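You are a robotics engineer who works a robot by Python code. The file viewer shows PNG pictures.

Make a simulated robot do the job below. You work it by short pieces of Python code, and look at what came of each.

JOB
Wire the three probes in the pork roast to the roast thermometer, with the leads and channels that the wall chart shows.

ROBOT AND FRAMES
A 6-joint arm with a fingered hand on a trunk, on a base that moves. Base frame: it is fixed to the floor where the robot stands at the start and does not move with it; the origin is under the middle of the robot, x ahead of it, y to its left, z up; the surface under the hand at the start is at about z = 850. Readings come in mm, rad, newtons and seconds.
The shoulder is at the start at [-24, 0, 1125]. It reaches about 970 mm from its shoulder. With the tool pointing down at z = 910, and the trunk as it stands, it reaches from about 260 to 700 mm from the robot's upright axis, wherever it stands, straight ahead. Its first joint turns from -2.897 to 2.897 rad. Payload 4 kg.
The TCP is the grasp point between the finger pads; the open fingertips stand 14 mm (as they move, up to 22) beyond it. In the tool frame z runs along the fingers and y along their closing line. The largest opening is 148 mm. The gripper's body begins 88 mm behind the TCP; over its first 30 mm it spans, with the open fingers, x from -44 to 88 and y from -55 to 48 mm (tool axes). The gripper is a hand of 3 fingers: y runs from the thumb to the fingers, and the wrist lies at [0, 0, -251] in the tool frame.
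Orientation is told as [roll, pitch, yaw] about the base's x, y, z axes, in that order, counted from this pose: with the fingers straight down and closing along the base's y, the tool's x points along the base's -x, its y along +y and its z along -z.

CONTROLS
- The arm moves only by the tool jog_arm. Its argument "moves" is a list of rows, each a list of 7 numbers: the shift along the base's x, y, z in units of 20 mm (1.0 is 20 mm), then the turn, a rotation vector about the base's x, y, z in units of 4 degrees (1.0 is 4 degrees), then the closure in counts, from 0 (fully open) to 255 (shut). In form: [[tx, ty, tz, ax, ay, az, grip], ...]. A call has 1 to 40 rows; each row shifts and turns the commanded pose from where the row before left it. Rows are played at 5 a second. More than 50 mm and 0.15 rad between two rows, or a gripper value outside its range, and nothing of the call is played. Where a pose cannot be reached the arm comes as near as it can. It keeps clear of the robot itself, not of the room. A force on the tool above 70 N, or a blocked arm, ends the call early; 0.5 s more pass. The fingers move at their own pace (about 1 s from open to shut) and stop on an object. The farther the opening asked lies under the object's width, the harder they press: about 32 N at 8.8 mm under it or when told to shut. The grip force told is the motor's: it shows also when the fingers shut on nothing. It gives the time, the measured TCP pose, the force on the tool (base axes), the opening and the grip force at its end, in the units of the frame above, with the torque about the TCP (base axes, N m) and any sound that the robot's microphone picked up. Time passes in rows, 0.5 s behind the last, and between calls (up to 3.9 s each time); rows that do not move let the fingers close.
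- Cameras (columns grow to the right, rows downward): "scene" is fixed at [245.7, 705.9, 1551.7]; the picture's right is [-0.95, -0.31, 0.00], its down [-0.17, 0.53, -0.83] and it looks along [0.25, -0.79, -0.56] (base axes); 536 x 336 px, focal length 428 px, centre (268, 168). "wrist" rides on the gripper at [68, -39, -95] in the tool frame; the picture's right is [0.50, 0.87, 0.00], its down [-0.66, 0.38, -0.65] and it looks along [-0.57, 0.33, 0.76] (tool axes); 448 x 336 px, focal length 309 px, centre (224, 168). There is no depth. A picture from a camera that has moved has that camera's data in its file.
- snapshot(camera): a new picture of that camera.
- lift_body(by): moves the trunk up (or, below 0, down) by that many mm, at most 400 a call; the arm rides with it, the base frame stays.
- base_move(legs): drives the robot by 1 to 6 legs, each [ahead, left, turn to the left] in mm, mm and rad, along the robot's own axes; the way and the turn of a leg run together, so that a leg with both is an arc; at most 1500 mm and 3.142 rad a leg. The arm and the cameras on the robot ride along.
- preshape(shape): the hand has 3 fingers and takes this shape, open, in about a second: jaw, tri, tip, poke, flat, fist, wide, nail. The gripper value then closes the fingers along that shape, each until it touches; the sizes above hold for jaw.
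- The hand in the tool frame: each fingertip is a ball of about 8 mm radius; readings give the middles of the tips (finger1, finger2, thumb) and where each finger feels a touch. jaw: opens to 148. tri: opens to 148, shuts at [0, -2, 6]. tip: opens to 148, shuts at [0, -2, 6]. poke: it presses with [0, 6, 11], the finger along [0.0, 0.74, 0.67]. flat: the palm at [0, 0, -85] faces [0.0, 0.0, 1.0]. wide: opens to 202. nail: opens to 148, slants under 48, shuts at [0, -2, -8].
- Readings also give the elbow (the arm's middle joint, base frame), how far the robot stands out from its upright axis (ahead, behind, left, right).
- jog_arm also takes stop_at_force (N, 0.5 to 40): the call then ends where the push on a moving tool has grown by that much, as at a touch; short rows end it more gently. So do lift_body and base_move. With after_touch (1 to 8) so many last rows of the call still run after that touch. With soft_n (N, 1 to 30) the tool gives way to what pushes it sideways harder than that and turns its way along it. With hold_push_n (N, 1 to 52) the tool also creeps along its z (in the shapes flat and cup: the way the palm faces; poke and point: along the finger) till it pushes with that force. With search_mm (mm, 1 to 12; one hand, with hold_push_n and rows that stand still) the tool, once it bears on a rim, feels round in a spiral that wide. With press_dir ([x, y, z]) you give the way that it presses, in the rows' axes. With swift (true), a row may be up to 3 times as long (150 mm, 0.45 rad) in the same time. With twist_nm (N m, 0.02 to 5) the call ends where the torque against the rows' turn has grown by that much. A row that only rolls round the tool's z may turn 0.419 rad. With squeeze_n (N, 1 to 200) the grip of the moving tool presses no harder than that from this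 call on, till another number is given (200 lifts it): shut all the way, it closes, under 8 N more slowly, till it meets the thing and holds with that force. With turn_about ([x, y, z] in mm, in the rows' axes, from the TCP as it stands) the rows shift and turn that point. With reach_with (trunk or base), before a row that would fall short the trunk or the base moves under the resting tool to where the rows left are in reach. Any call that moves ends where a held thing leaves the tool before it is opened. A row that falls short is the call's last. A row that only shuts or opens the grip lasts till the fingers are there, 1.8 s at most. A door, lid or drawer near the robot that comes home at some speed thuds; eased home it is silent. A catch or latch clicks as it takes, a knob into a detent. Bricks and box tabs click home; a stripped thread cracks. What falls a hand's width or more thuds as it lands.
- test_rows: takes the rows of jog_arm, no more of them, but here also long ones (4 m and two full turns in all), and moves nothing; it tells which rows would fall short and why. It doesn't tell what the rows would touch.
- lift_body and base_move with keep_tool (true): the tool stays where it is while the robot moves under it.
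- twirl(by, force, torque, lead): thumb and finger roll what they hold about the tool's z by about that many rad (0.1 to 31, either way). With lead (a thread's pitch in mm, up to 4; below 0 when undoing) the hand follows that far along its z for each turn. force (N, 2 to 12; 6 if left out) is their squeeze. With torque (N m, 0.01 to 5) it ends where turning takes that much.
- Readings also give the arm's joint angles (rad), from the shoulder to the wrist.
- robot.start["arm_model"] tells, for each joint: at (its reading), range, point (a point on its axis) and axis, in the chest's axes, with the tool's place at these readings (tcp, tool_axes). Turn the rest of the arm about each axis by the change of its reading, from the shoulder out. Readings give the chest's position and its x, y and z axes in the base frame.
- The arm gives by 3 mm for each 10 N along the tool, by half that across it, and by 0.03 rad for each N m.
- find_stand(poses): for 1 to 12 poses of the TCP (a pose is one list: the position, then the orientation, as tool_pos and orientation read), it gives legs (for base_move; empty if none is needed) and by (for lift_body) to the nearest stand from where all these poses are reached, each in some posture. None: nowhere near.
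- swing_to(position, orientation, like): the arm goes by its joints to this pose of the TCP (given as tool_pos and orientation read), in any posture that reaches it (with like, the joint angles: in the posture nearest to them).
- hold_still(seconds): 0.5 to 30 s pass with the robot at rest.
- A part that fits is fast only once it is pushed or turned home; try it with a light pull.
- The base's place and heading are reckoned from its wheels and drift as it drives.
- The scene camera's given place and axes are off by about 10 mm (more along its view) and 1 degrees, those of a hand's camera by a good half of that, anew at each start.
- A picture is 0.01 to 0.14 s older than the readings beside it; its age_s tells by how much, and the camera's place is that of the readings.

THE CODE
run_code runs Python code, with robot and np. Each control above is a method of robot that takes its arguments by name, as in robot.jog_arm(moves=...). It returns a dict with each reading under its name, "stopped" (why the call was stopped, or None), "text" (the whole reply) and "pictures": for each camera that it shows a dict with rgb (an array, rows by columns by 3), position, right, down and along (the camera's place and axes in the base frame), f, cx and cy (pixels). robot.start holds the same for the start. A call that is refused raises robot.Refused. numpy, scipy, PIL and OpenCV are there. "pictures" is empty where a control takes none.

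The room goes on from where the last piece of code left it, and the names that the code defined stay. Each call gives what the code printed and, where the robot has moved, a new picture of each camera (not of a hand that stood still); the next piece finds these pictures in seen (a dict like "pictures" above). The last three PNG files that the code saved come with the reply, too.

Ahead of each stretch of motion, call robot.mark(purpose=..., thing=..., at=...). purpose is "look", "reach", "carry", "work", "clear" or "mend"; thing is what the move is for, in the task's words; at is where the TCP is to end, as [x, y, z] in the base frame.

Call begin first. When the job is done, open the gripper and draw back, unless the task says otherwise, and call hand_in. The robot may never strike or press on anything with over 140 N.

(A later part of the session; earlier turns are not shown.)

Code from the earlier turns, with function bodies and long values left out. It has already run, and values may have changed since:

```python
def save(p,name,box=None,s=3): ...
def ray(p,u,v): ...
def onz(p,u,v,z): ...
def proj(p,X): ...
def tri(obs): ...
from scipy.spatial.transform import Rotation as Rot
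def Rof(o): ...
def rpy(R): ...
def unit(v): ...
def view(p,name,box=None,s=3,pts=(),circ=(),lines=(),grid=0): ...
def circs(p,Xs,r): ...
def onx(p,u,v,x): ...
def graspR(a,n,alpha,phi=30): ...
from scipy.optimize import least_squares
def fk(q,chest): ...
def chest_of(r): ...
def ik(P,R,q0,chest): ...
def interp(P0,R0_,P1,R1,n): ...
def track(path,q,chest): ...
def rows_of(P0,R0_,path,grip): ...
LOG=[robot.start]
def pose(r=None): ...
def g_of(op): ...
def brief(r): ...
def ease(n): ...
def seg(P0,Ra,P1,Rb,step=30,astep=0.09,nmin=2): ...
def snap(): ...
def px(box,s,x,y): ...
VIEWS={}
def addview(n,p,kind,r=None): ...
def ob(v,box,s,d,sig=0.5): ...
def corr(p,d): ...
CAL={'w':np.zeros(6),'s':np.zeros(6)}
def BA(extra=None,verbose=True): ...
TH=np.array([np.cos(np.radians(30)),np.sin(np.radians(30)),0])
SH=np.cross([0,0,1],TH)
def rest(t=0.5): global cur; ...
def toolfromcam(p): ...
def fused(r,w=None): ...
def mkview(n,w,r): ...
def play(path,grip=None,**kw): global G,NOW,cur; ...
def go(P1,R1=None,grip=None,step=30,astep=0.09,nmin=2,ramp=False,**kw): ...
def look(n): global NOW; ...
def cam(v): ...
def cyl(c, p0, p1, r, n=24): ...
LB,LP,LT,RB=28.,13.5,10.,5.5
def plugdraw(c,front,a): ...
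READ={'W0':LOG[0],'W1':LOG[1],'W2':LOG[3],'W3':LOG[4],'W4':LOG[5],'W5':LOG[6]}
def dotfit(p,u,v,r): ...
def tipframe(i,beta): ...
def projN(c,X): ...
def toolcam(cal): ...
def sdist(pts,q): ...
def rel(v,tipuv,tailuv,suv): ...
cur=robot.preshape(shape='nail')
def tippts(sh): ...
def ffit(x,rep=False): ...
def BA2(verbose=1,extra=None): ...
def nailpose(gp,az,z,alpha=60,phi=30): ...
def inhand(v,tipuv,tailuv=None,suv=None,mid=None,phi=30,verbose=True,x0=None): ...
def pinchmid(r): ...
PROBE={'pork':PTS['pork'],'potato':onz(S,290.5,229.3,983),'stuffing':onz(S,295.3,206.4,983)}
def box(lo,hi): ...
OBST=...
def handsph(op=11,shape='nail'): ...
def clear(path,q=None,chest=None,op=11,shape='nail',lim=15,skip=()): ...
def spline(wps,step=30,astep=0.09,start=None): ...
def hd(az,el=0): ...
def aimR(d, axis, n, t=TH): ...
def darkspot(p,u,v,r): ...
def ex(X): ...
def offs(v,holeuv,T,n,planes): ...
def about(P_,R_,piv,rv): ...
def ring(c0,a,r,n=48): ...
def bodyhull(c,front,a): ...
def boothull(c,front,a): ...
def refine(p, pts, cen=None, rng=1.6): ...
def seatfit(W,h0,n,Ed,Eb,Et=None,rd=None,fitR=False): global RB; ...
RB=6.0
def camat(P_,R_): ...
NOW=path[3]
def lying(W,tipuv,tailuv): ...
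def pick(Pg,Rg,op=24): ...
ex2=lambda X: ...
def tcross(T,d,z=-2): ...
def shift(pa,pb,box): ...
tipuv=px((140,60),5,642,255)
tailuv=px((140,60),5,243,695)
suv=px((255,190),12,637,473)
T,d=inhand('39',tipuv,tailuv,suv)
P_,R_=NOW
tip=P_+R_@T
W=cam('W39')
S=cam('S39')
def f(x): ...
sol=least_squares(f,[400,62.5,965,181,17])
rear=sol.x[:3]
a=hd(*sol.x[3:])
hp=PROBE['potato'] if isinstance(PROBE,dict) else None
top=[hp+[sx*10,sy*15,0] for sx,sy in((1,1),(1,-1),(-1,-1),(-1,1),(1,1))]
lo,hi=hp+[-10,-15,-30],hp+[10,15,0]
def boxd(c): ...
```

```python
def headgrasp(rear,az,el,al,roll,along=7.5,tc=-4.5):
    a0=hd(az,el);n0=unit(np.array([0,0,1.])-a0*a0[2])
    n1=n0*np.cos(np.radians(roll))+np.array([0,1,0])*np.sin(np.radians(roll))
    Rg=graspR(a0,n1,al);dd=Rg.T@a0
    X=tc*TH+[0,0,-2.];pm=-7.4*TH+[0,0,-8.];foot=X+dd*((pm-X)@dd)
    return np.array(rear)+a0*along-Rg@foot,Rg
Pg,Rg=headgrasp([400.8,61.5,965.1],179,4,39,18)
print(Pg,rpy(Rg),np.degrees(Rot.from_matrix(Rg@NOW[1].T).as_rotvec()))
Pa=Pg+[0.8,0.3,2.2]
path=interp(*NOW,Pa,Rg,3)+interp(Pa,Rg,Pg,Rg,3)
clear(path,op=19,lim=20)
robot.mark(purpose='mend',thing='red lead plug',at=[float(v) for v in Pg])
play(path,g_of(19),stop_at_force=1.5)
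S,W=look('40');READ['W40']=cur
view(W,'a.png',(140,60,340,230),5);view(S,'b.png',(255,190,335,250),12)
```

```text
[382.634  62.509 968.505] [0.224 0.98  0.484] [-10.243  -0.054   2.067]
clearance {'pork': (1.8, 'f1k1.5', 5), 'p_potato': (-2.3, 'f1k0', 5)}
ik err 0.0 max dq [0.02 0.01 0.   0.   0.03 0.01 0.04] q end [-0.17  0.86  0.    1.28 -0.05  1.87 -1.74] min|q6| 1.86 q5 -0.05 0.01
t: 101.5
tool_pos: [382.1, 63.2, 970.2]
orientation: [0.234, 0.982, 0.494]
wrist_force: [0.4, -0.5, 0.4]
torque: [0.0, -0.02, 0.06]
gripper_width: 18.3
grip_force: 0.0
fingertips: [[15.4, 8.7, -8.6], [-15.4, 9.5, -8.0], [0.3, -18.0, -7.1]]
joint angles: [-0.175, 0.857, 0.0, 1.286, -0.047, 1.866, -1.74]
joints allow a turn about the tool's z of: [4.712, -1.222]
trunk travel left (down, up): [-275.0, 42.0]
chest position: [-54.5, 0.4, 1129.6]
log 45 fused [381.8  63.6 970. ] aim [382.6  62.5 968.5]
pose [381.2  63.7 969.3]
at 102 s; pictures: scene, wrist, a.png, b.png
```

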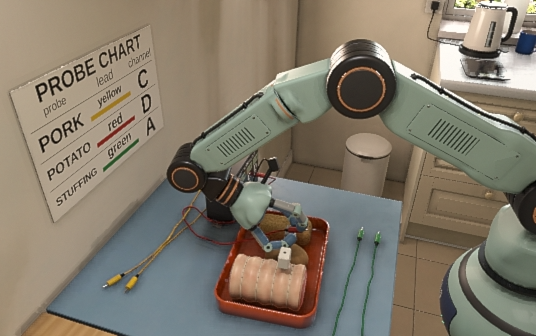

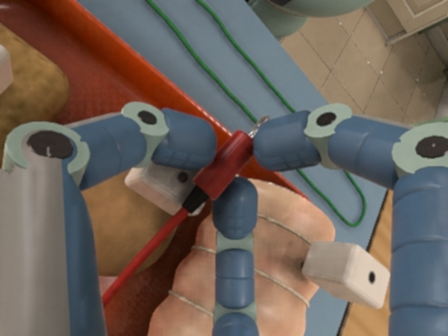

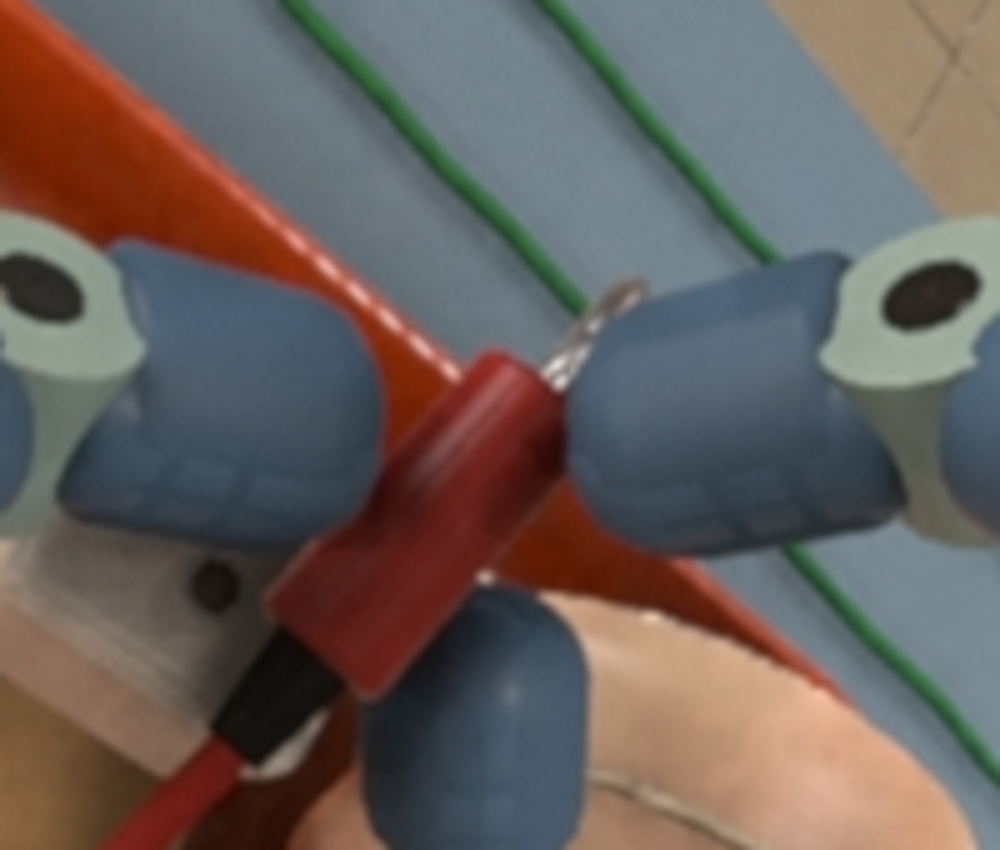

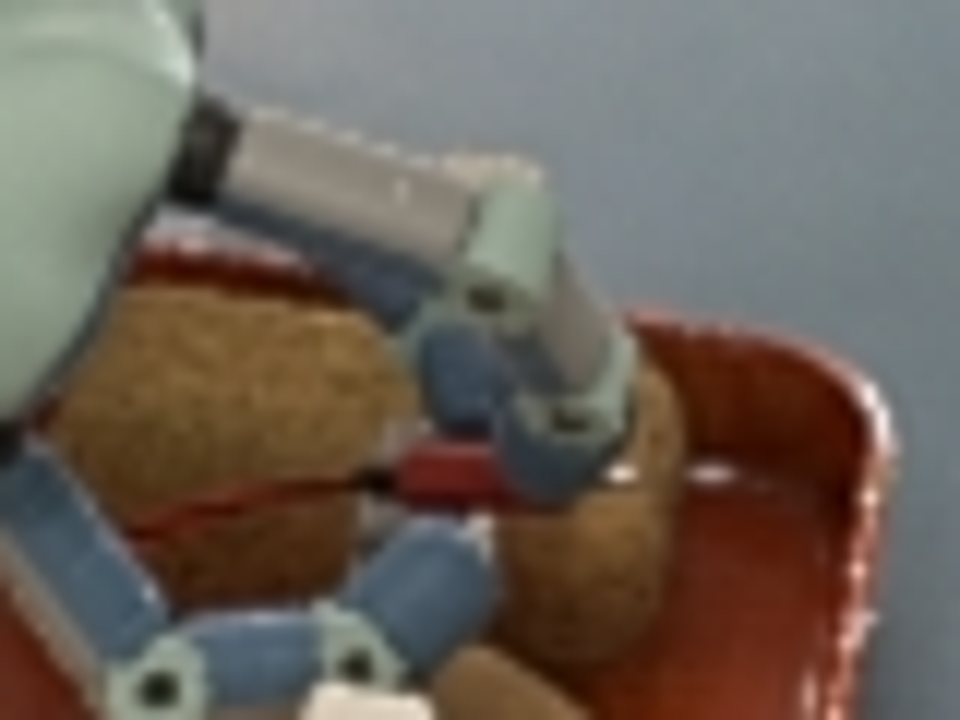

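```python
B=(140,60)
tipuv=px(B,5,637,287);tailuv=px(B,5,236,746);suv=px((255,190),12,637,473)
def f(x):
    rear=x[:3];a=hd(x[3],x[4])
    return np.r_[(proj(W,rear+40.5*a)-tipuv)/0.7,(proj(W,rear-9.8*a)-tailuv)/1.0,(proj(S,rear+41*a)-suv)/1.0,(rear[2]-(959.2+6*np.cos(np.radians(x[4]))))/0.4]
sol=least_squares(f,[400,62.5,965,181,17]);print(sol.x.round(1),sol.fun.round(1))
rear=sol.x[:3];a=hd(*sol.x[3:]);P_,R_=NOW
view(W,'a.png',(140,60,340,230),5,lines=[l for l in plugdraw(W,rear+28*a,a)]+[[proj(W,q) for q in top]],pts=[proj(W,hp)])
T=R_.T@(rear+41*a-P_);d=R_.T@a;print(T,d,'alpha',np.degrees(np.arctan2(d@TH,d[2])),'tcross',tcross(T,d))
for k,fp in enumerate(cur['fingertips']):
    c=P_+R_@np.array(fp);e=c-rear;print(k,c.round(1),'along',(e@a).round(1),'perp',(e-a*(e@a)).round(1),np.linalg.norm(e-a*(e@a)).round(1))
for fp in ([-11.4,7.7,-8],[0,-15,-7.5]):
    c=P_+R_@np.array(fp);e=c-rear;print(c.round(1),'along',(e@a).round(1),'perp',(e-a*(e@a)).round(1))
for i in range(10,34):
    r=LOG[i]
    if r.get('touch'): print(i,r['tool_pos'],r['wrist_force'],r['gripper_width'],r['grip_force'],r['fingertips'],r.get('touch'))
```

```text
[400.5  62.  964.9 178.7  17.5] [ 0.2 -0.2 -0.3  0.4  1.   0.4 -0. ]
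[16.497  6.085 12.156] [0.712 0.336 0.617] alpha 51.83462493900996 tcross (np.float64(-0.7), np.float64(-1.5))
0 [378.2  69.4 987.9] along 28.3 perp [ 4.7  6.7 14.5] 16.7
1 [392.6  78.1 962.1] along 7.0 perp [-1.2 15.9 -4.9] 16.7
2 [392.1  47.8 971.1] along 9.5 perp [  0.7 -14.5   3.3] 14.9
[391.2  75.4 965.2] along 9.2 perp [-0.5 13.1 -2.5]
[391.7  50.8 971.5] along 10.1 perp [  0.9 -11.5   3.5]
14 [575.4, 174.0, 856.6] [0.7, 0.0, 0.9] 23.3 0.1 [[17.9, 9.5, -7.9], [-17.2, 10.1, -7.4], [-0.5, -19.0, -8.0]] [None, None, [-4.9, -22.2, -0.8]]
15 [573.6, 173.4, 856.4] [0.3, 0.1, 5.2] 11.6 4.8 [[8.9, 6.3, -9.3], [-11.2, 8.0, -8.0], [0.4, -14.0, -7.9]] [[4.4, 2.3, -3.3], [-9.0, 1.2, -1.6], [-4.6, -8.9, -2.1]]
16 [575.2, 171.2, 887.7] [-0.1, -0.5, -1.0] 11.0 3.7 [[10.1, 5.9, -9.0], [-11.7, 6.9, -8.5], [0.4, -14.0, -7.9]] [[6.4, 2.4, -0.6], [-9.9, 0.2, -2.4], [-4.6, -9.3, -2.7]]
17 [575.1, 171.1, 887.5] [0.2, -0.3, -0.3] 10.1 8.4 [[7.6, 4.0, -9.5], [-11.7, 6.9, -8.5], [0.4, -14.0, -7.9]] [[2.8, 2.6, -2.8], [-10.0, 1.2, -3.6], [-5.1, -8.7, -3.2]]
18 [575.1, 171.1, 887.5] [-0.7, 0.6, -0.8] 9.7 14.7 [[7.2, 3.8, -9.5], [-11.7, 6.9, -8.5], [0.3, -13.4, -8.3]] [[1.8, 0.8, -2.6], [-9.8, 1.0, -3.8], [-4.6, -9.3, -2.8]]
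19 [487.7, -75.7, 949.4] [-0.1, 0.1, 0.0] 9.7 14.4 [[7.8, 3.5, -10.4], [-11.7, 6.9, -8.5], [-0.1, -12.5, -9.0]] [[3.1, 3.0, -2.7], [-10.3, 1.2, -3.9], [-3.5, -7.4, -4.1]]
20 [513.4, -206.4, 892.2] [0.4, 0.1, 0.4] 9.7 14.5 [[7.8, 3.5, -10.4], [-11.7, 5.8, -8.9], [-0.1, -12.5, -9.0]] [[2.3, 2.3, -3.4], [-10.2, 0.8, -3.7], [-3.4, -7.8, -4.2]]
21 [539.4, -210.5, 893.2] [0.2, -0.5, -0.2] 9.7 14.1 [[7.8, 3.5, -10.4], [-11.7, 5.8, -8.9], [-0.1, -12.5, -9.0]] [[2.9, 2.1, -2.7], [-9.6, 0.5, -4.3], [-3.7, -7.4, -4.0]]
22 [542.4, -210.6, 891.0] [-0.5, 0.5, 0.1] 9.7 13.9 [[7.8, 3.5, -10.4], [-11.7, 5.8, -8.9], [-0.1, -12.5, -9.0]] [[2.9, 1.4, -3.7], [-10.1, 1.1, -4.0], [-4.0, -8.2, -3.7]]
23 [546.6, -209.0, 889.8] [-0.3, -0.4, 1.0] 9.7 18.1 [[7.8, 3.5, -10.4], [-12.2, 7.0, -8.9], [-0.1, -12.5, -9.0]] [[3.2, 1.7, -2.9], [-10.6, 0.8, -3.6], [-4.1, -7.7, -4.4]]
24 [555.4, -208.6, 892.7] [-2.6, -0.5, 1.1] 9.4 20.1 [[7.8, 4.3, -9.7], [-11.3, 5.3, -8.8], [0.5, -13.0, -8.3]] [[3.1, 1.1, -2.8], [-10.3, 0.0, -4.1], [-4.2, -8.7, -4.6]]
25 [561.4, -210.1, 889.8] [-14.2, 0.2, 4.4] 10.1 19.9 [[1.9, 1.0, -17.2], [-11.5, 7.3, -7.9], [0.5, -13.0, -8.3]] [[-2.4, -2.8, -10.6], [-9.4, 1.2, -3.2], [-3.8, -8.9, -3.9]]
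26 [564.7, -209.1, 889.8] [-14.5, 0.1, 3.4] 7.8 32.0 [[-0.6, -1.5, -22.0], [-11.5, 7.3, -7.9], [0.5, -13.0, -8.3]] [[-8.7, -5.2, -16.6], [-11.0, 1.3, -3.0], [-4.4, -7.4, -3.2]]
28 [537.2, -210.8, 887.0] [1.2, 0.8, 2.1] 3.9 11.7 [[9.6, 5.3, -9.1], [-6.6, 6.1, -7.4], [0.3, -8.3, -8.6]] [[5.7, 1.9, -2.2], [-2.1, 1.0, -8.2], [0.1, -4.4, -9.5]]
29 [544.4, -210.4, 887.1] [-20.9, 0.3, 3.1] 6.0 20.3 [[8.6, 5.3, -10.9], [-6.5, 4.3, -9.1], [0.3, -8.3, -8.6]] [[5.1, 2.3, -4.2], [-1.7, 0.9, -5.0], [0.2, -4.3, -7.3]]
30 [541.2, -210.0, 886.4] [0.5, -0.9, 3.0] 3.8 10.4 [[9.1, 6.4, -9.2], [-7.1, 5.0, -8.3], [0.3, -8.3, -8.6]] [[5.9, 2.1, -2.3], [-1.8, 0.8, -7.8], [0.1, -3.4, -8.9]]
31 [542.0, -209.7, 888.2] [4.2, 0.1, 1.8] 2.8 10.1 [[9.1, 6.4, -9.2], [-7.1, 5.0, -8.3], [-0.6, -8.4, -8.0]] [[5.0, 2.4, -0.2], [-1.5, 1.4, -7.9], [0.3, -4.2, -7.9]]
at 102 s; pictures: a.png
```

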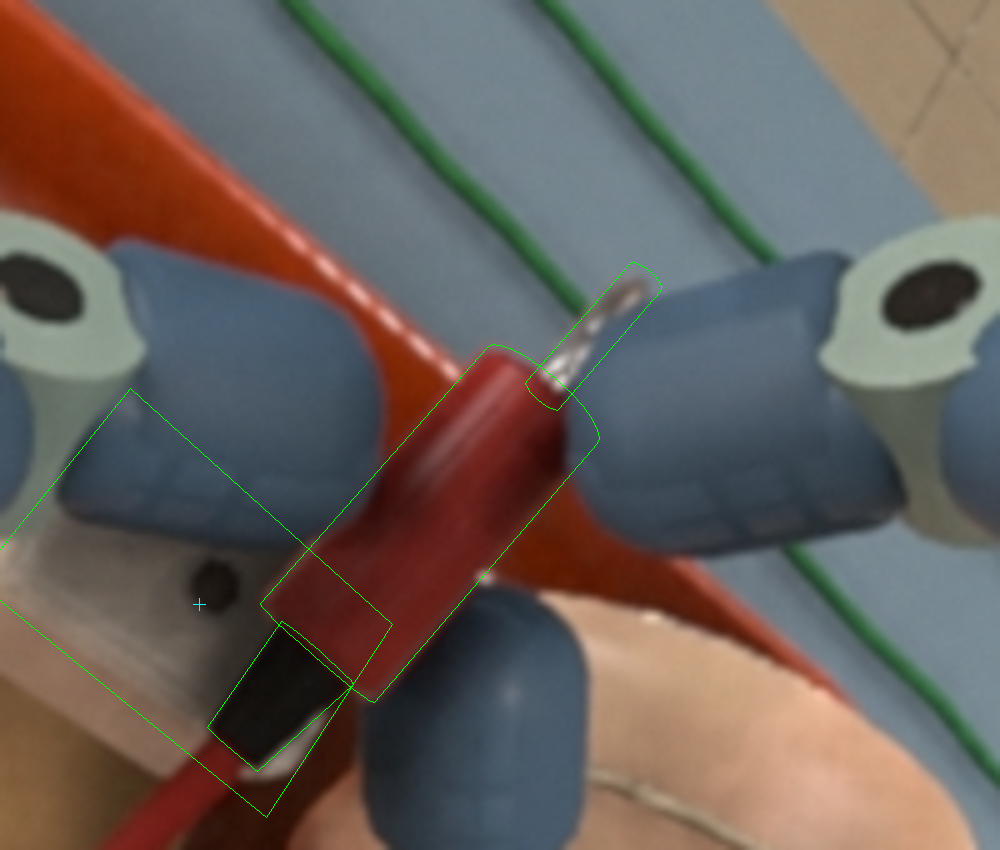

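```python
robot.mark(purpose='mend',thing='red lead plug',at=[float(v) for v in NOW[0]])
P_,R_=NOW
play([(P_,R_)]*5,255,squeeze_n=5)
S,W=look('41');READ['W41']=cur
view(W,'a.png',(140,60,340,230),5);view(S,'b.png',(255,190,335,250),12)
```

```text
t: 103.1
tool_pos: [382.1, 63.2, 970.2]
orientation: [0.234, 0.982, 0.494]
wrist_force: [0.1, 0.0, -0.3]
mean force: [0.04, -0.09, -0.16]
torque: [0.01, -0.03, 0.01]
gripper_width: 12.1
grip_force: 4.9
fingertips: [[11.6, 7.5, -8.4], [-11.9, 8.8, -8.9], [0.5, -13.1, -7.6]]
touch: [[7.2, 3.2, -1.5], [-9.0, 1.9, -7.8], [-3.4, -8.3, -8.3]]
joint angles: [-0.175, 0.857, 0.0, 1.286, -0.047, 1.866, -1.74]
joints allow a turn about the tool's z of: [4.712, -1.222]
trunk travel left (down, up): [-275.0, 42.0]
chest position: [-54.5, 0.4, 1129.6]
log 46 fused [381.8  63.6 970. ] aim [381.2  63.7 969.3]
pose [381.2  63.7 969.4]
at 103 s; pictures: scene, wrist, a.png, b.png
```

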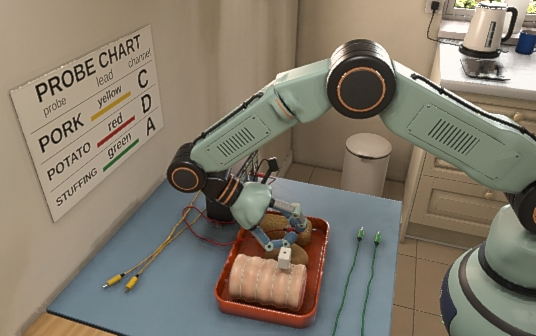

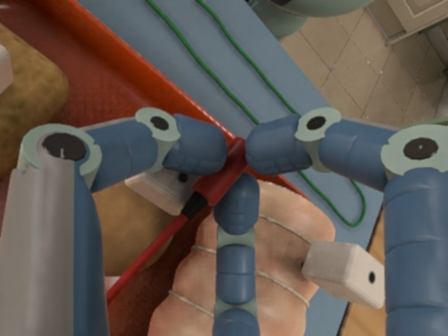

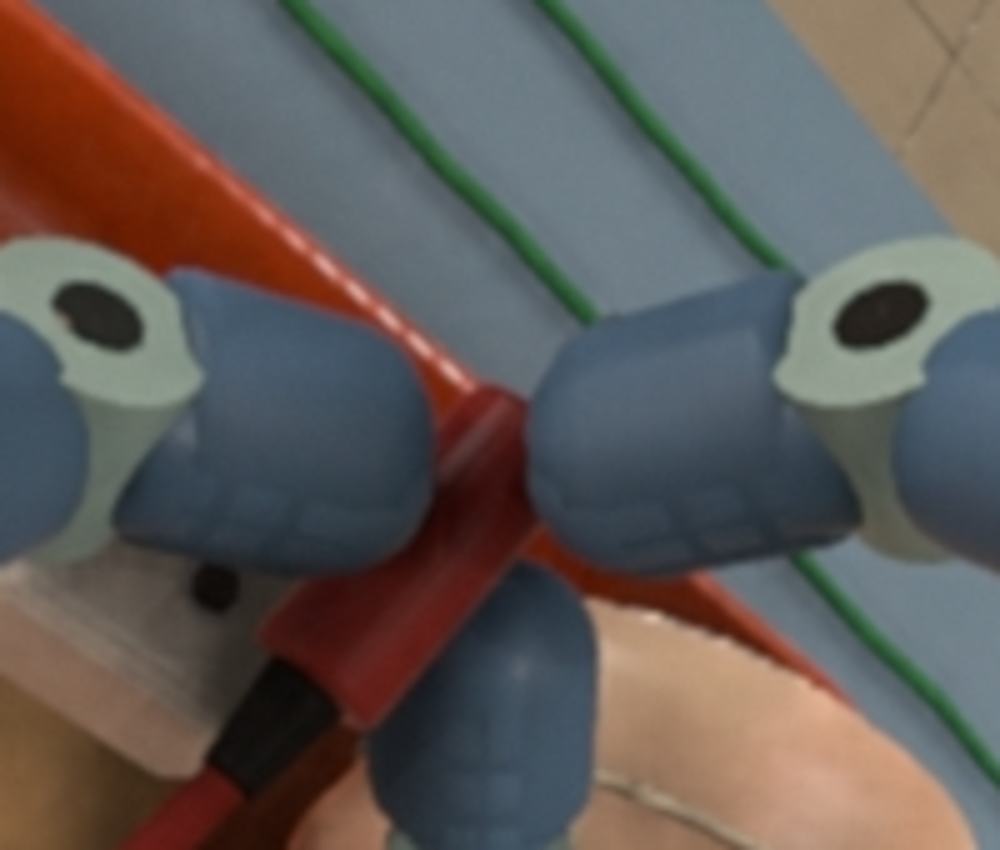

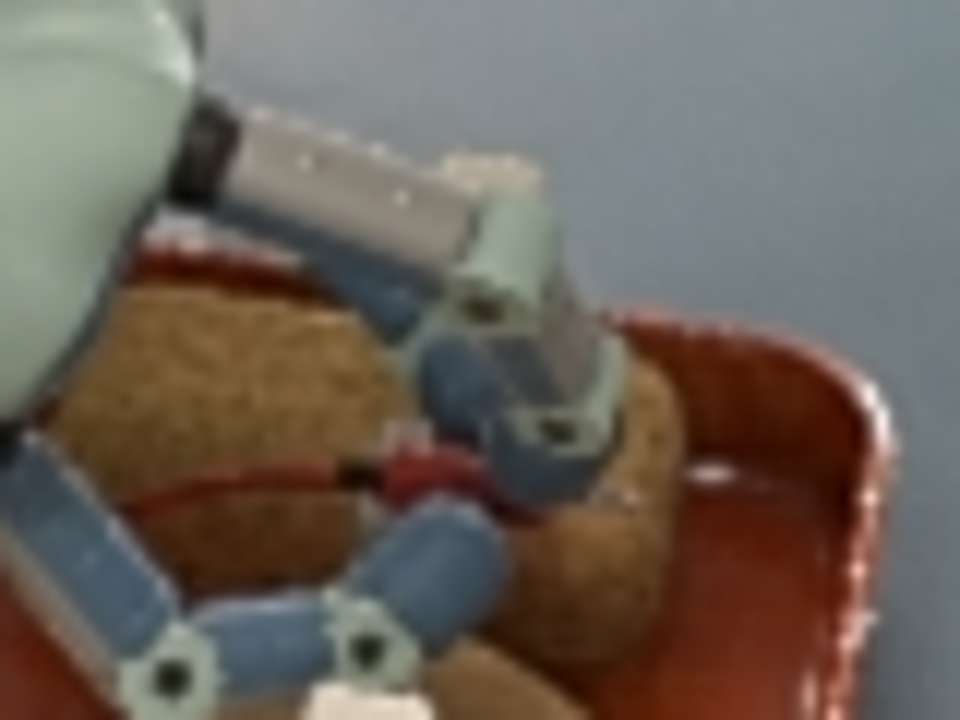

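```python
P_,R_=NOW
P1=P_+[4,-2,20]
robot.mark(purpose='carry',thing='red lead plug',at=[float(v) for v in P1])
play(seg(P_,R_,P1,R_,step=5),255,squeeze_n=12)
S,W=look('42');READ['W42']=cur
view(W,'a.png',(140,60,340,230),5);view(S,'b.png',(255,190,335,250),12)
```

```text
t: 104.6
tool_pos: [386.1, 61.6, 989.1]
orientation: [0.234, 0.979, 0.492]
wrist_force: [0.8, -0.2, -0.1]
torque: [0.03, -0.01, 0.01]
gripper_width: 10.5
grip_force: 11.8
fingertips: [[9.9, 6.5, -9.3], [-11.5, 6.8, -9.2], [0.5, -12.4, -9.1]]
touch: [[5.6, 3.6, -1.8], [-9.9, 1.9, -6.2], [-2.7, -8.2, -6.9]]
joint angles: [-0.171, 0.833, 0.0, 1.271, -0.051, 1.906, -1.745]
joints allow a turn about the tool's z of: [4.712, -1.222]
trunk travel left (down, up): [-275.0, 42.0]
chest position: [-54.6, 0.4, 1129.6]
log 47 fused [385.5  61.6 989.2] aim [385.2  61.7 989.4]
pose [385.2  61.3 989. ]
at 105 s; pictures: scene, wrist, a.png, b.png
```

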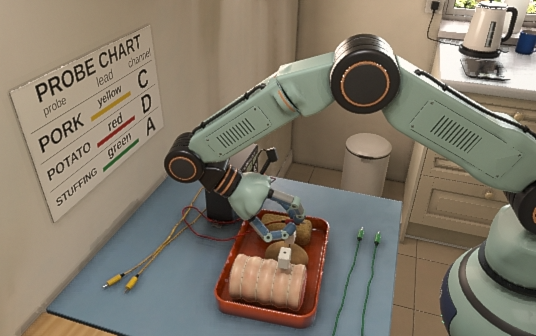

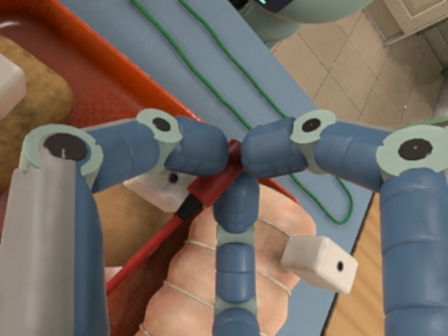

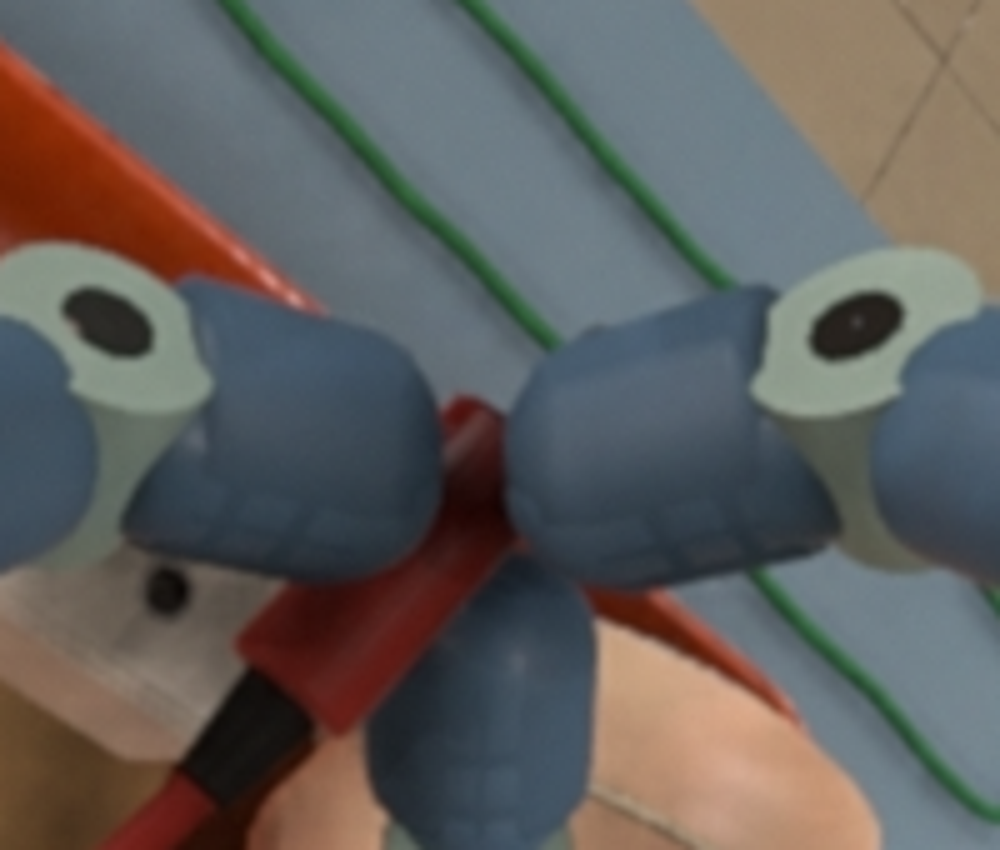

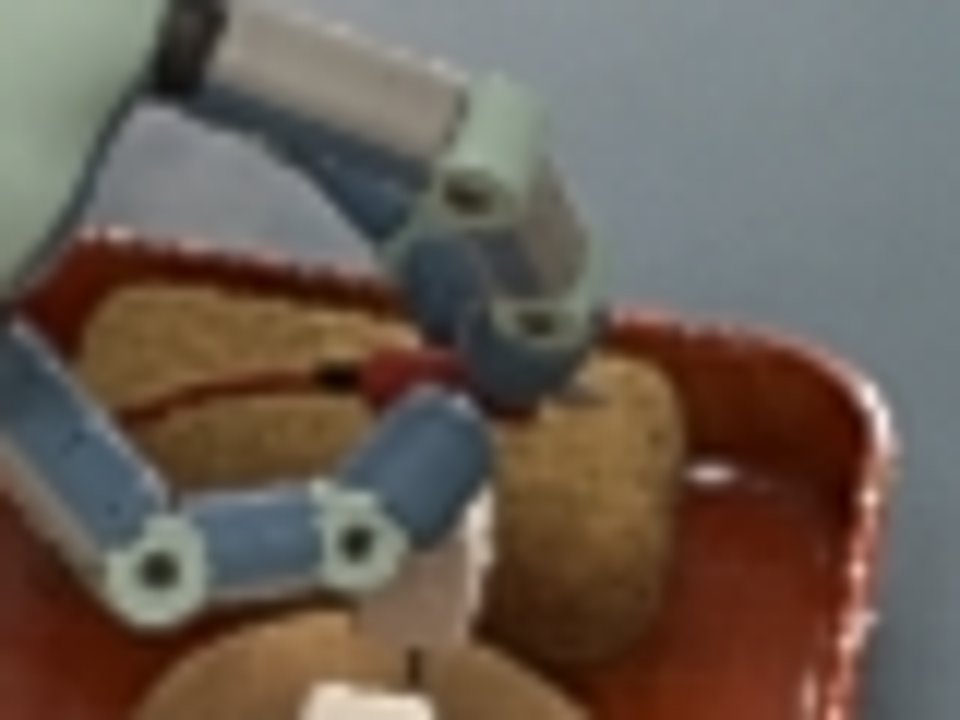

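```python
def fithand(v,edges,tailuv=None,tipuv=None,stip=None,stail=None,mid=None,x0=None,B=(140,60),s=5,soff=(0,0),wtip=0.8,show=True):
    W=cam('W'+v);S=cam('S'+v);P_,R_=VIEWS['W'+v][2:];tc=toolcam(CAL['w'])
    E=np.array([px(B,s,*e) for e in edges]) if len(edges) else None
    def f(x):
        T=x[:3];d=unit(x[3:6]);r=[[np.linalg.norm(x[3:6])-1]]
        if E is not None: r.append(sdist(bodyhull(tc,T-13*d,d),E)/0.6)
        if tailuv is not None: r.append((proj(tc,T-d*50.8)-px(B,s,*tailuv))/0.8)
        if tipuv is not None: r.append((proj(tc,T-0.5*d)-px(B,s,*tipuv))/wtip)
        if stip is not None: r.append((proj(S,P_+R_@T)-stip-np.array(soff))/0.8)
        if stail is not None: r.append((proj(S,P_+R_@(T-50.8*d))-stail-np.array(soff))/0.8)
        if mid is not None:
            e=mid-T;r.append((e-d*(e@d))/0.8)
        return np.concatenate(r)
    sol=least_squares(f,np.r_[12,6,16,0.5,0.3,0.8] if x0 is None else x0);T=sol.x[:3];d=unit(sol.x[3:6])
    print('tip',T.round(1),'dir',d,'alpha',np.degrees(np.arctan2(d@TH,d[2])).round(1),'yaw',np.degrees(np.arcsin(d@SH)).round(1),'tcross',tcross(T,d),'res',sol.fun.round(1))
    if mid is not None: print('pinch to front',((T-mid)@d-13).round(1))
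    if show: view(W,'a.png',(B[0],B[1],B[0]+200,B[1]+170),s,lines=plugdraw(tc,T-13*d,d))
    return T,d
SB=(255,190)
T,d=fithand('42',[(240,645),(341,733),(290,583),(420,648),(500,565),(462,398)],(195,788),(594,340),px(SB,12,603,398),px(SB,12,315,378),pinchmid(cur),soff=(1,0.3),wtip=2)
T2,d2=fithand('42',[(240,645),(341,733),(290,583),(420,648),(500,565),(462,398)],(195,788),None,None,None,pinchmid(cur),show=False)
P_,R_=NOW
view(S,'b.png',(255,190,335,250),12,lines=plugdraw(S,P_+R_@(T-13*d),R_@d))
```

```text
tip [11.2  7.  11.8] dir [0.66  0.378 0.649] alpha 49.5 yaw -0.2 tcross (np.float64(-3.0), np.float64(0.5)) res [-0.  -0.8 -1.8 -1.5 -1.6 -0.3 -1.   2.  -1.8  1.7 -0.2  0.3 -0.4  0.9
 -0.4  0.6  0.3 -0.8]
pinch to front 14.3
tip [13.4  6.2  9.6] dir [0.732 0.354 0.582] alpha 54.3 yaw -3.4 tcross (np.float64(-1.5), np.float64(-0.2)) res [ 0.  -0.3 -1.7 -1.4 -1.7 -0.7 -1.   1.8 -1.7  0.2  0.4 -0.5]
pinch to front 14.2
at 105 s; pictures: a.png, b.png
```

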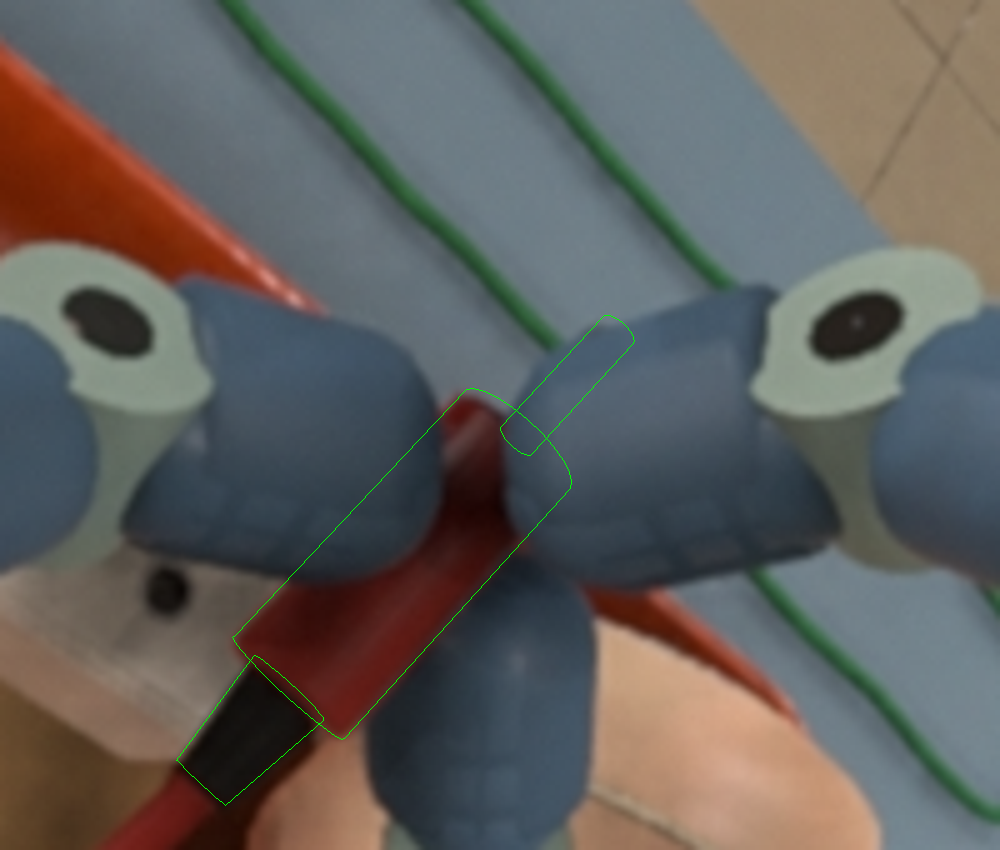

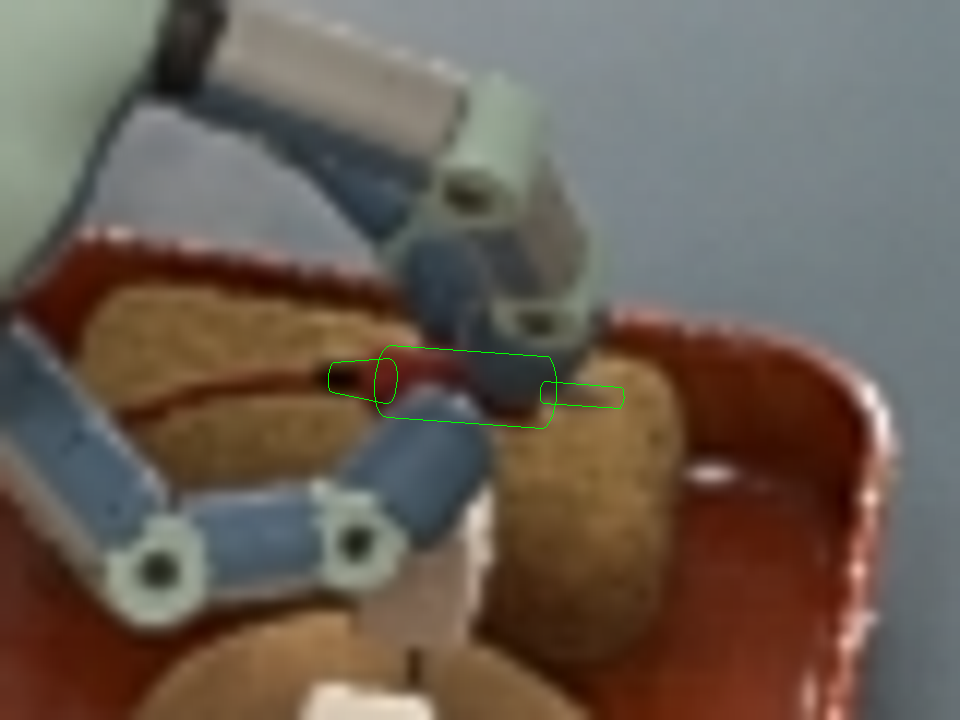

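```python
d=unit(np.cos(np.radians(47.5))*np.array([0,0,1.])+np.sin(np.radians(47.5))*TH);T=np.array([10.7,6.8,12.4])
P_,R_=NOW
hp=PROBE['potato']
for az in (120,139,150,165,180):
    R1=aimR(d,[0,0,-1],hd(az));tip1=hp+[0,0,13];P1=tip1-R1@T
    Rm=Rot.from_rotvec(Rot.from_matrix(R1@R_.T).as_rotvec()*0.5).as_matrix()@R_
    Pm=(P_+P1)/2+[0,0,10]
    path=spline([(Pm,Rm),(P1,R1)],step=20,astep=0.11)
    print(az,P1.round(1),len(path),np.degrees(Rot.from_matrix(R1@R_.T).magnitude()).round(0))
    Q=clear(path+[(P1-[0,0,20],R1)],lim=25)
    print(robot.test_rows(moves=rows_of(P_,R_,path+[(P1-[0,0,26],R1)],255))['text'][:300])
```

```text
120 [401.   53.7 989.9] 22 107.0
clearance {'pork': (7.0, 'f0k1.5', 22), 'p_pork': (4.9, 'f0k2.5', 22), 'p_potato': (-4.4, 'f0k0.5', 22)}
ik err 0.0 max dq [0.03 0.05 0.   0.06 0.1  0.08 0.16] q end [-0.58  0.39  0.    2.2  -1.21  0.99  0.52] min|q6| 0.93 q5 -1.21 -0.05
every row is in reach
fingertips at the last pose, as now bent (base frame): [[395.0, 67.0, 962.0], [411.0, 62.0, 975.0], [391.0, 51.0, 976.0]]
139 [401.   53.4 989.9] 21 104.0
clearance {'pork': (9.9, 'f0k2', 21), 'p_potato': (-2.8, 'f0k0', 21)}
ik err 0.0 max dq [0.03 0.06 0.   0.07 0.16 0.1  0.21] q end [-0.55  0.3   0.    2.39 -1.58  0.85  0.59] min|q6| 0.73 q5 -1.58 -0.06
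every row is in reach
fingertips at the last pose, as now bent (base frame): [[391.0, 63.0, 962.0], [408.0, 64.0, 975.0], [393.0, 47.0, 976.0]]
150 [401.   53.3 989.9] 21 102.0
clearance {'pork': (15.8, 'f0k2', 21), 'p_potato': (-2.3, 'f0k0', 21)}
ik err 0.0 max dq [0.03 0.06 0.   0.08 0.21 0.1  0.25] q end [-0.51  0.25  0.    2.49 -1.85  0.77  0.65] min|q6| 0.6 q5 -1.85 -0.06
every row is in reach
fingertips at the last pose, as now bent (base frame): [[389.0, 61.0, 962.0], [405.0, 65.0, 975.0], [394.0, 45.0, 976.0]]
165 [401.   53.1 989.9] 21 102.0
clearance {'p_potato': (-1.6, 'f0k0', 21)}
ik err 9.4 max dq [0.02 0.07 0.   0.08 0.33 0.12 0.35] q end [-0.4   0.21  0.    2.57 -2.24  0.68  0.72] min|q6| 0.41 q5 -2.24 -0.06
every row is in reach
fingertips at the last pose, as now bent (base frame): [[388.0, 57.0, 962.0], [402.0, 65.0, 975.0], [397.0, 43.0, 976.0]]
180 [401.2  52.9 989.9] 21 104.0
clearance {'p_potato': (-1.3, 'f0k0', 21)}
ik err 26.7 max dq [0.01 0.08 0.   0.08 0.69 0.13 0.69] q end [-0.23  0.17  0.    2.57 -2.75  0.53  0.85] min|q6| 0.21 q5 -2.75 -0.06
would fall short: row 20, 22 (row 20: joint 3 at its end (1 is at the shoulder); short by 2.0 mm and 0.052 rad; the last pose is in reach with the trunk moved by -100.0 mm; with reach_with the robot looks for a place from which the rows are in reach)
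fingertips at the last pose, as now bent (base fr
at 105 s; pictures: scene, wrist
```

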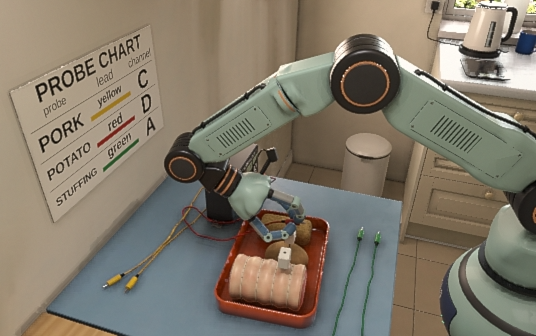

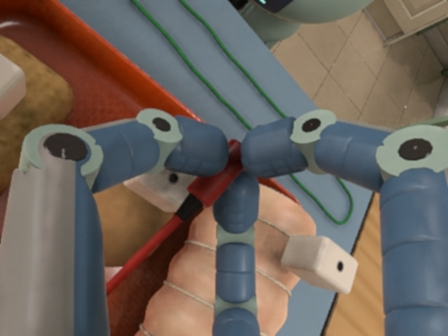

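```python
R1=aimR(d,[0,0,-1],hd(147));tip1=hp+[0,0,12];P1=tip1-R1@T
Rm=Rot.from_rotvec(Rot.from_matrix(R1@R_.T).as_rotvec()*0.5).as_matrix()@R_
Pm=(P_+P1)/2+[0,0,7]
path=spline([(Pm,Rm),(P1,R1)],step=20,astep=0.11)
print(np.array([p+r@T for p,r in path]).round(0)[::3])
clear(path,lim=25)
robot.mark(purpose='carry',thing='red lead plug to the potato probe',at=[float(v) for v in P1])
play(path,255,squeeze_n=13)
S,W=look('43');READ['W43']=cur
tc=toolcam(CAL['w'])
view(W,'a.png',(140,60,340,230),5,lines=plugdraw(tc,T-13*d,d),pts=[proj(W,hp)]);view(S,'b.png',(255,190,335,250),12,pts=[proj(S,hp),proj(S,NOW[0]+NOW[1]@T)])
```

```text
[[368.  63. 992.]
 [370.  62. 991.]
 [373.  61. 989.]
 [379.  60. 985.]
 [386.  58. 981.]
 [393.  56. 976.]
 [399.  54. 973.]]
clearance {'p_potato': (12.2, 'f0k1', 20)}
ik err 0.0 max dq [0.03 0.06 0.   0.07 0.19 0.1  0.23] q end [-0.53  0.21  0.    2.46 -1.7   0.78  0.54] min|q6| 0.63 q5 -1.7 -0.06
t: 109.3
tool_pos: [402.1, 53.5, 989.6]
orientation: [-0.502, -0.693, 0.133]
wrist_force: [0.1, 0.9, -0.7]
torque: [0.0, -0.01, -0.02]
gripper_width: 9.4
grip_force: 13.3
fingertips: [[8.7, 5.0, -9.6], [-11.9, 6.1, -7.2], [0.5, -12.4, -9.1]]
touch: [[6.5, 0.3, -2.9], [-10.6, 1.3, -6.0], [-2.9, -8.9, -5.7]]
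joint angles: [-0.529, 0.204, 0.0, 2.459, -1.693, 0.785, 0.534]
joints allow a turn about the tool's z of: [2.443, -3.491]
trunk travel left (down, up): [-275.0, 42.0]
chest position: [-54.5, 0.4, 1129.6]
log 48 fused [401.6  53.7 990. ] aim [401.   53.3 988.9]
pose [401.4  53.8 989.9]
at 109 s; pictures: scene, wrist, a.png, b.png
```

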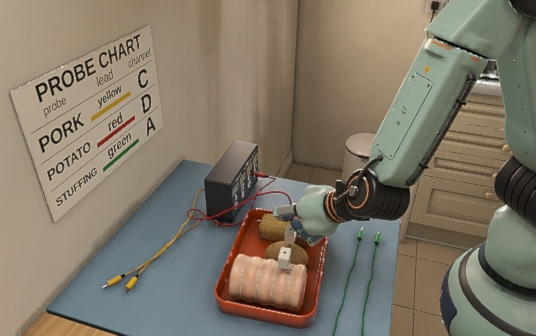

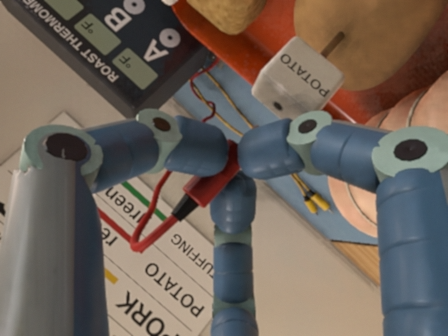

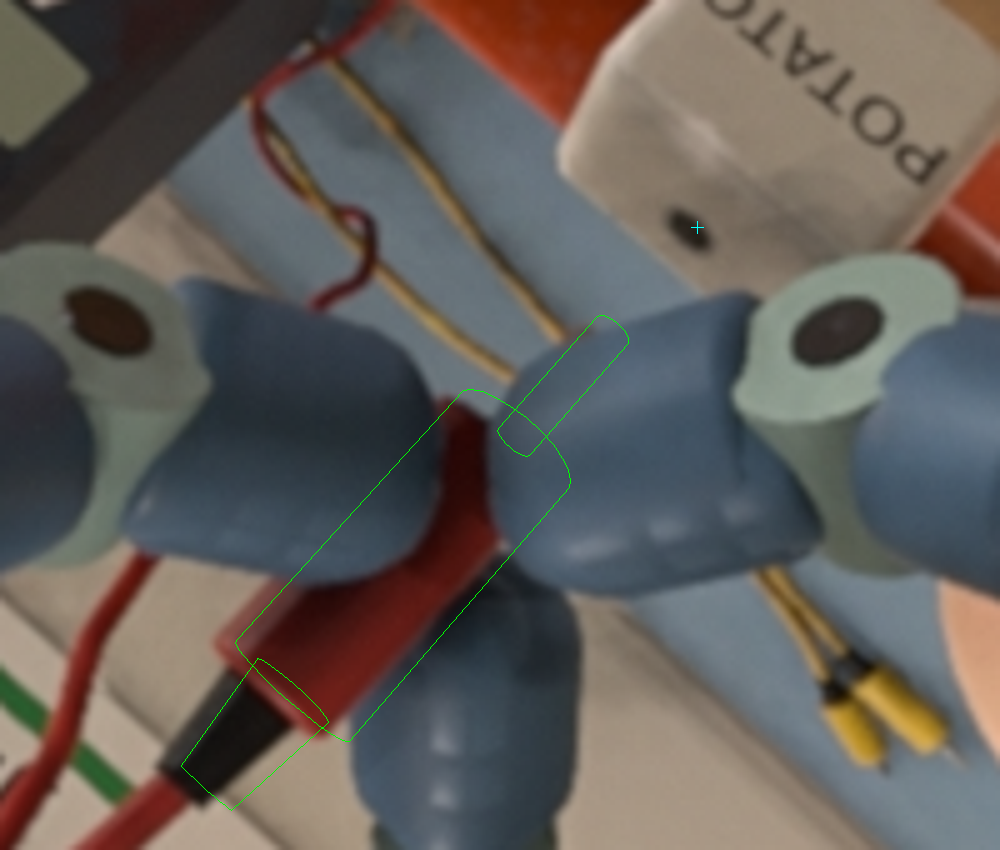

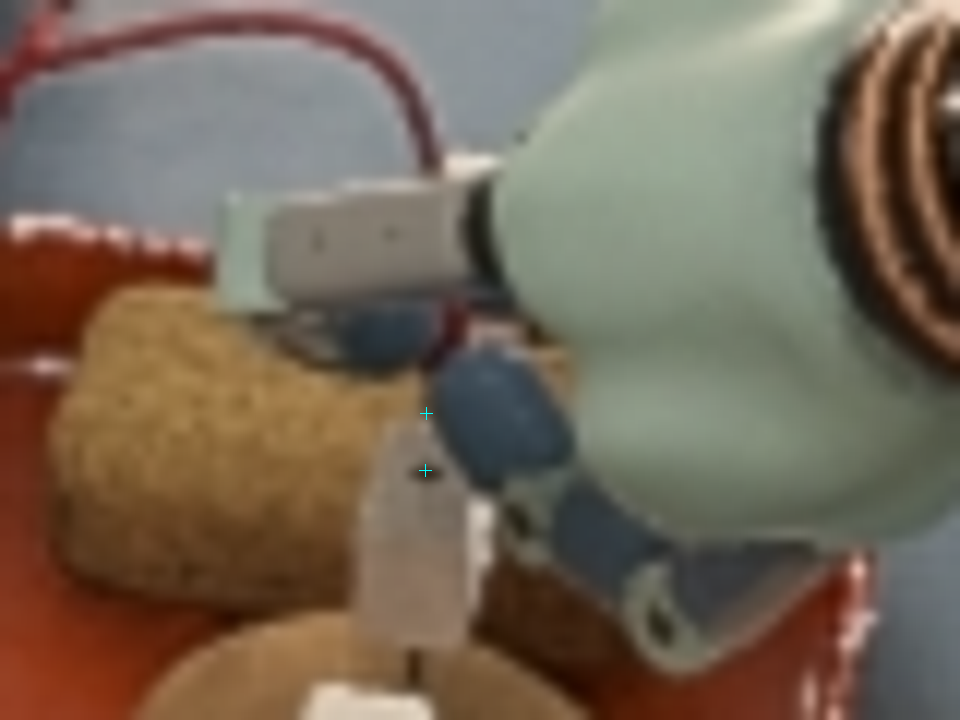

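```python
print(RB,LB,LP,LT)
view(W,'b.png',(170,120,270,230),9,grid=10)
tt=[];rest(0.5);print(cur['touch'],cur['fingertips'])
RB=5.6
T,d=fithand('43',[(215,650),(318,737),(275,583),(410,642),(492,550),(447,402)],(178,782),None,None,None,pinchmid(cur))
T0,d0=fithand('42',[(240,645),(341,733),(290,583),(420,648),(500,565),(462,398)],(195,788),(594,340),px(SB,12,603,398),px(SB,12,315,378),pinchmid(READ['W42']),soff=(1,0.3),wtip=2,show=False)
RB=6
```

```text
6.0 28.0 13.5 10.0
[[5.8, 0.0, -2.7], [-9.7, 1.3, -6.9], [-3.0, -9.0, -5.8]] [[8.7, 5.0, -9.6], [-11.9, 6.1, -7.2], [0.5, -12.4, -9.1]]
tip [13.5  4.5  7.8] dir [0.771 0.347 0.534] alpha 57.6 yaw -4.9 tcross (np.float64(-1.5), np.float64(-1.2)) res [ 0.   0.  -0.2 -0.4  0.4 -0.8 -0.1  0.2  0.2  0.   0.7 -0.5]
pinch to front 12.8
tip [11.2  6.8 11.5] dir [0.655 0.381 0.653] alpha 49.2 yaw 0.2 tcross (np.float64(-2.5), np.float64(0.3)) res [-0.  -1.7 -0.6  0.1 -0.1  1.1  0.7  1.2 -1.   1.5  0.1  0.  -0.5  0.7
 -0.8  0.3  0.4 -0.5]
pinch to front 14.0
at 110 s; pictures: scene, wrist, b.png, a.png
```

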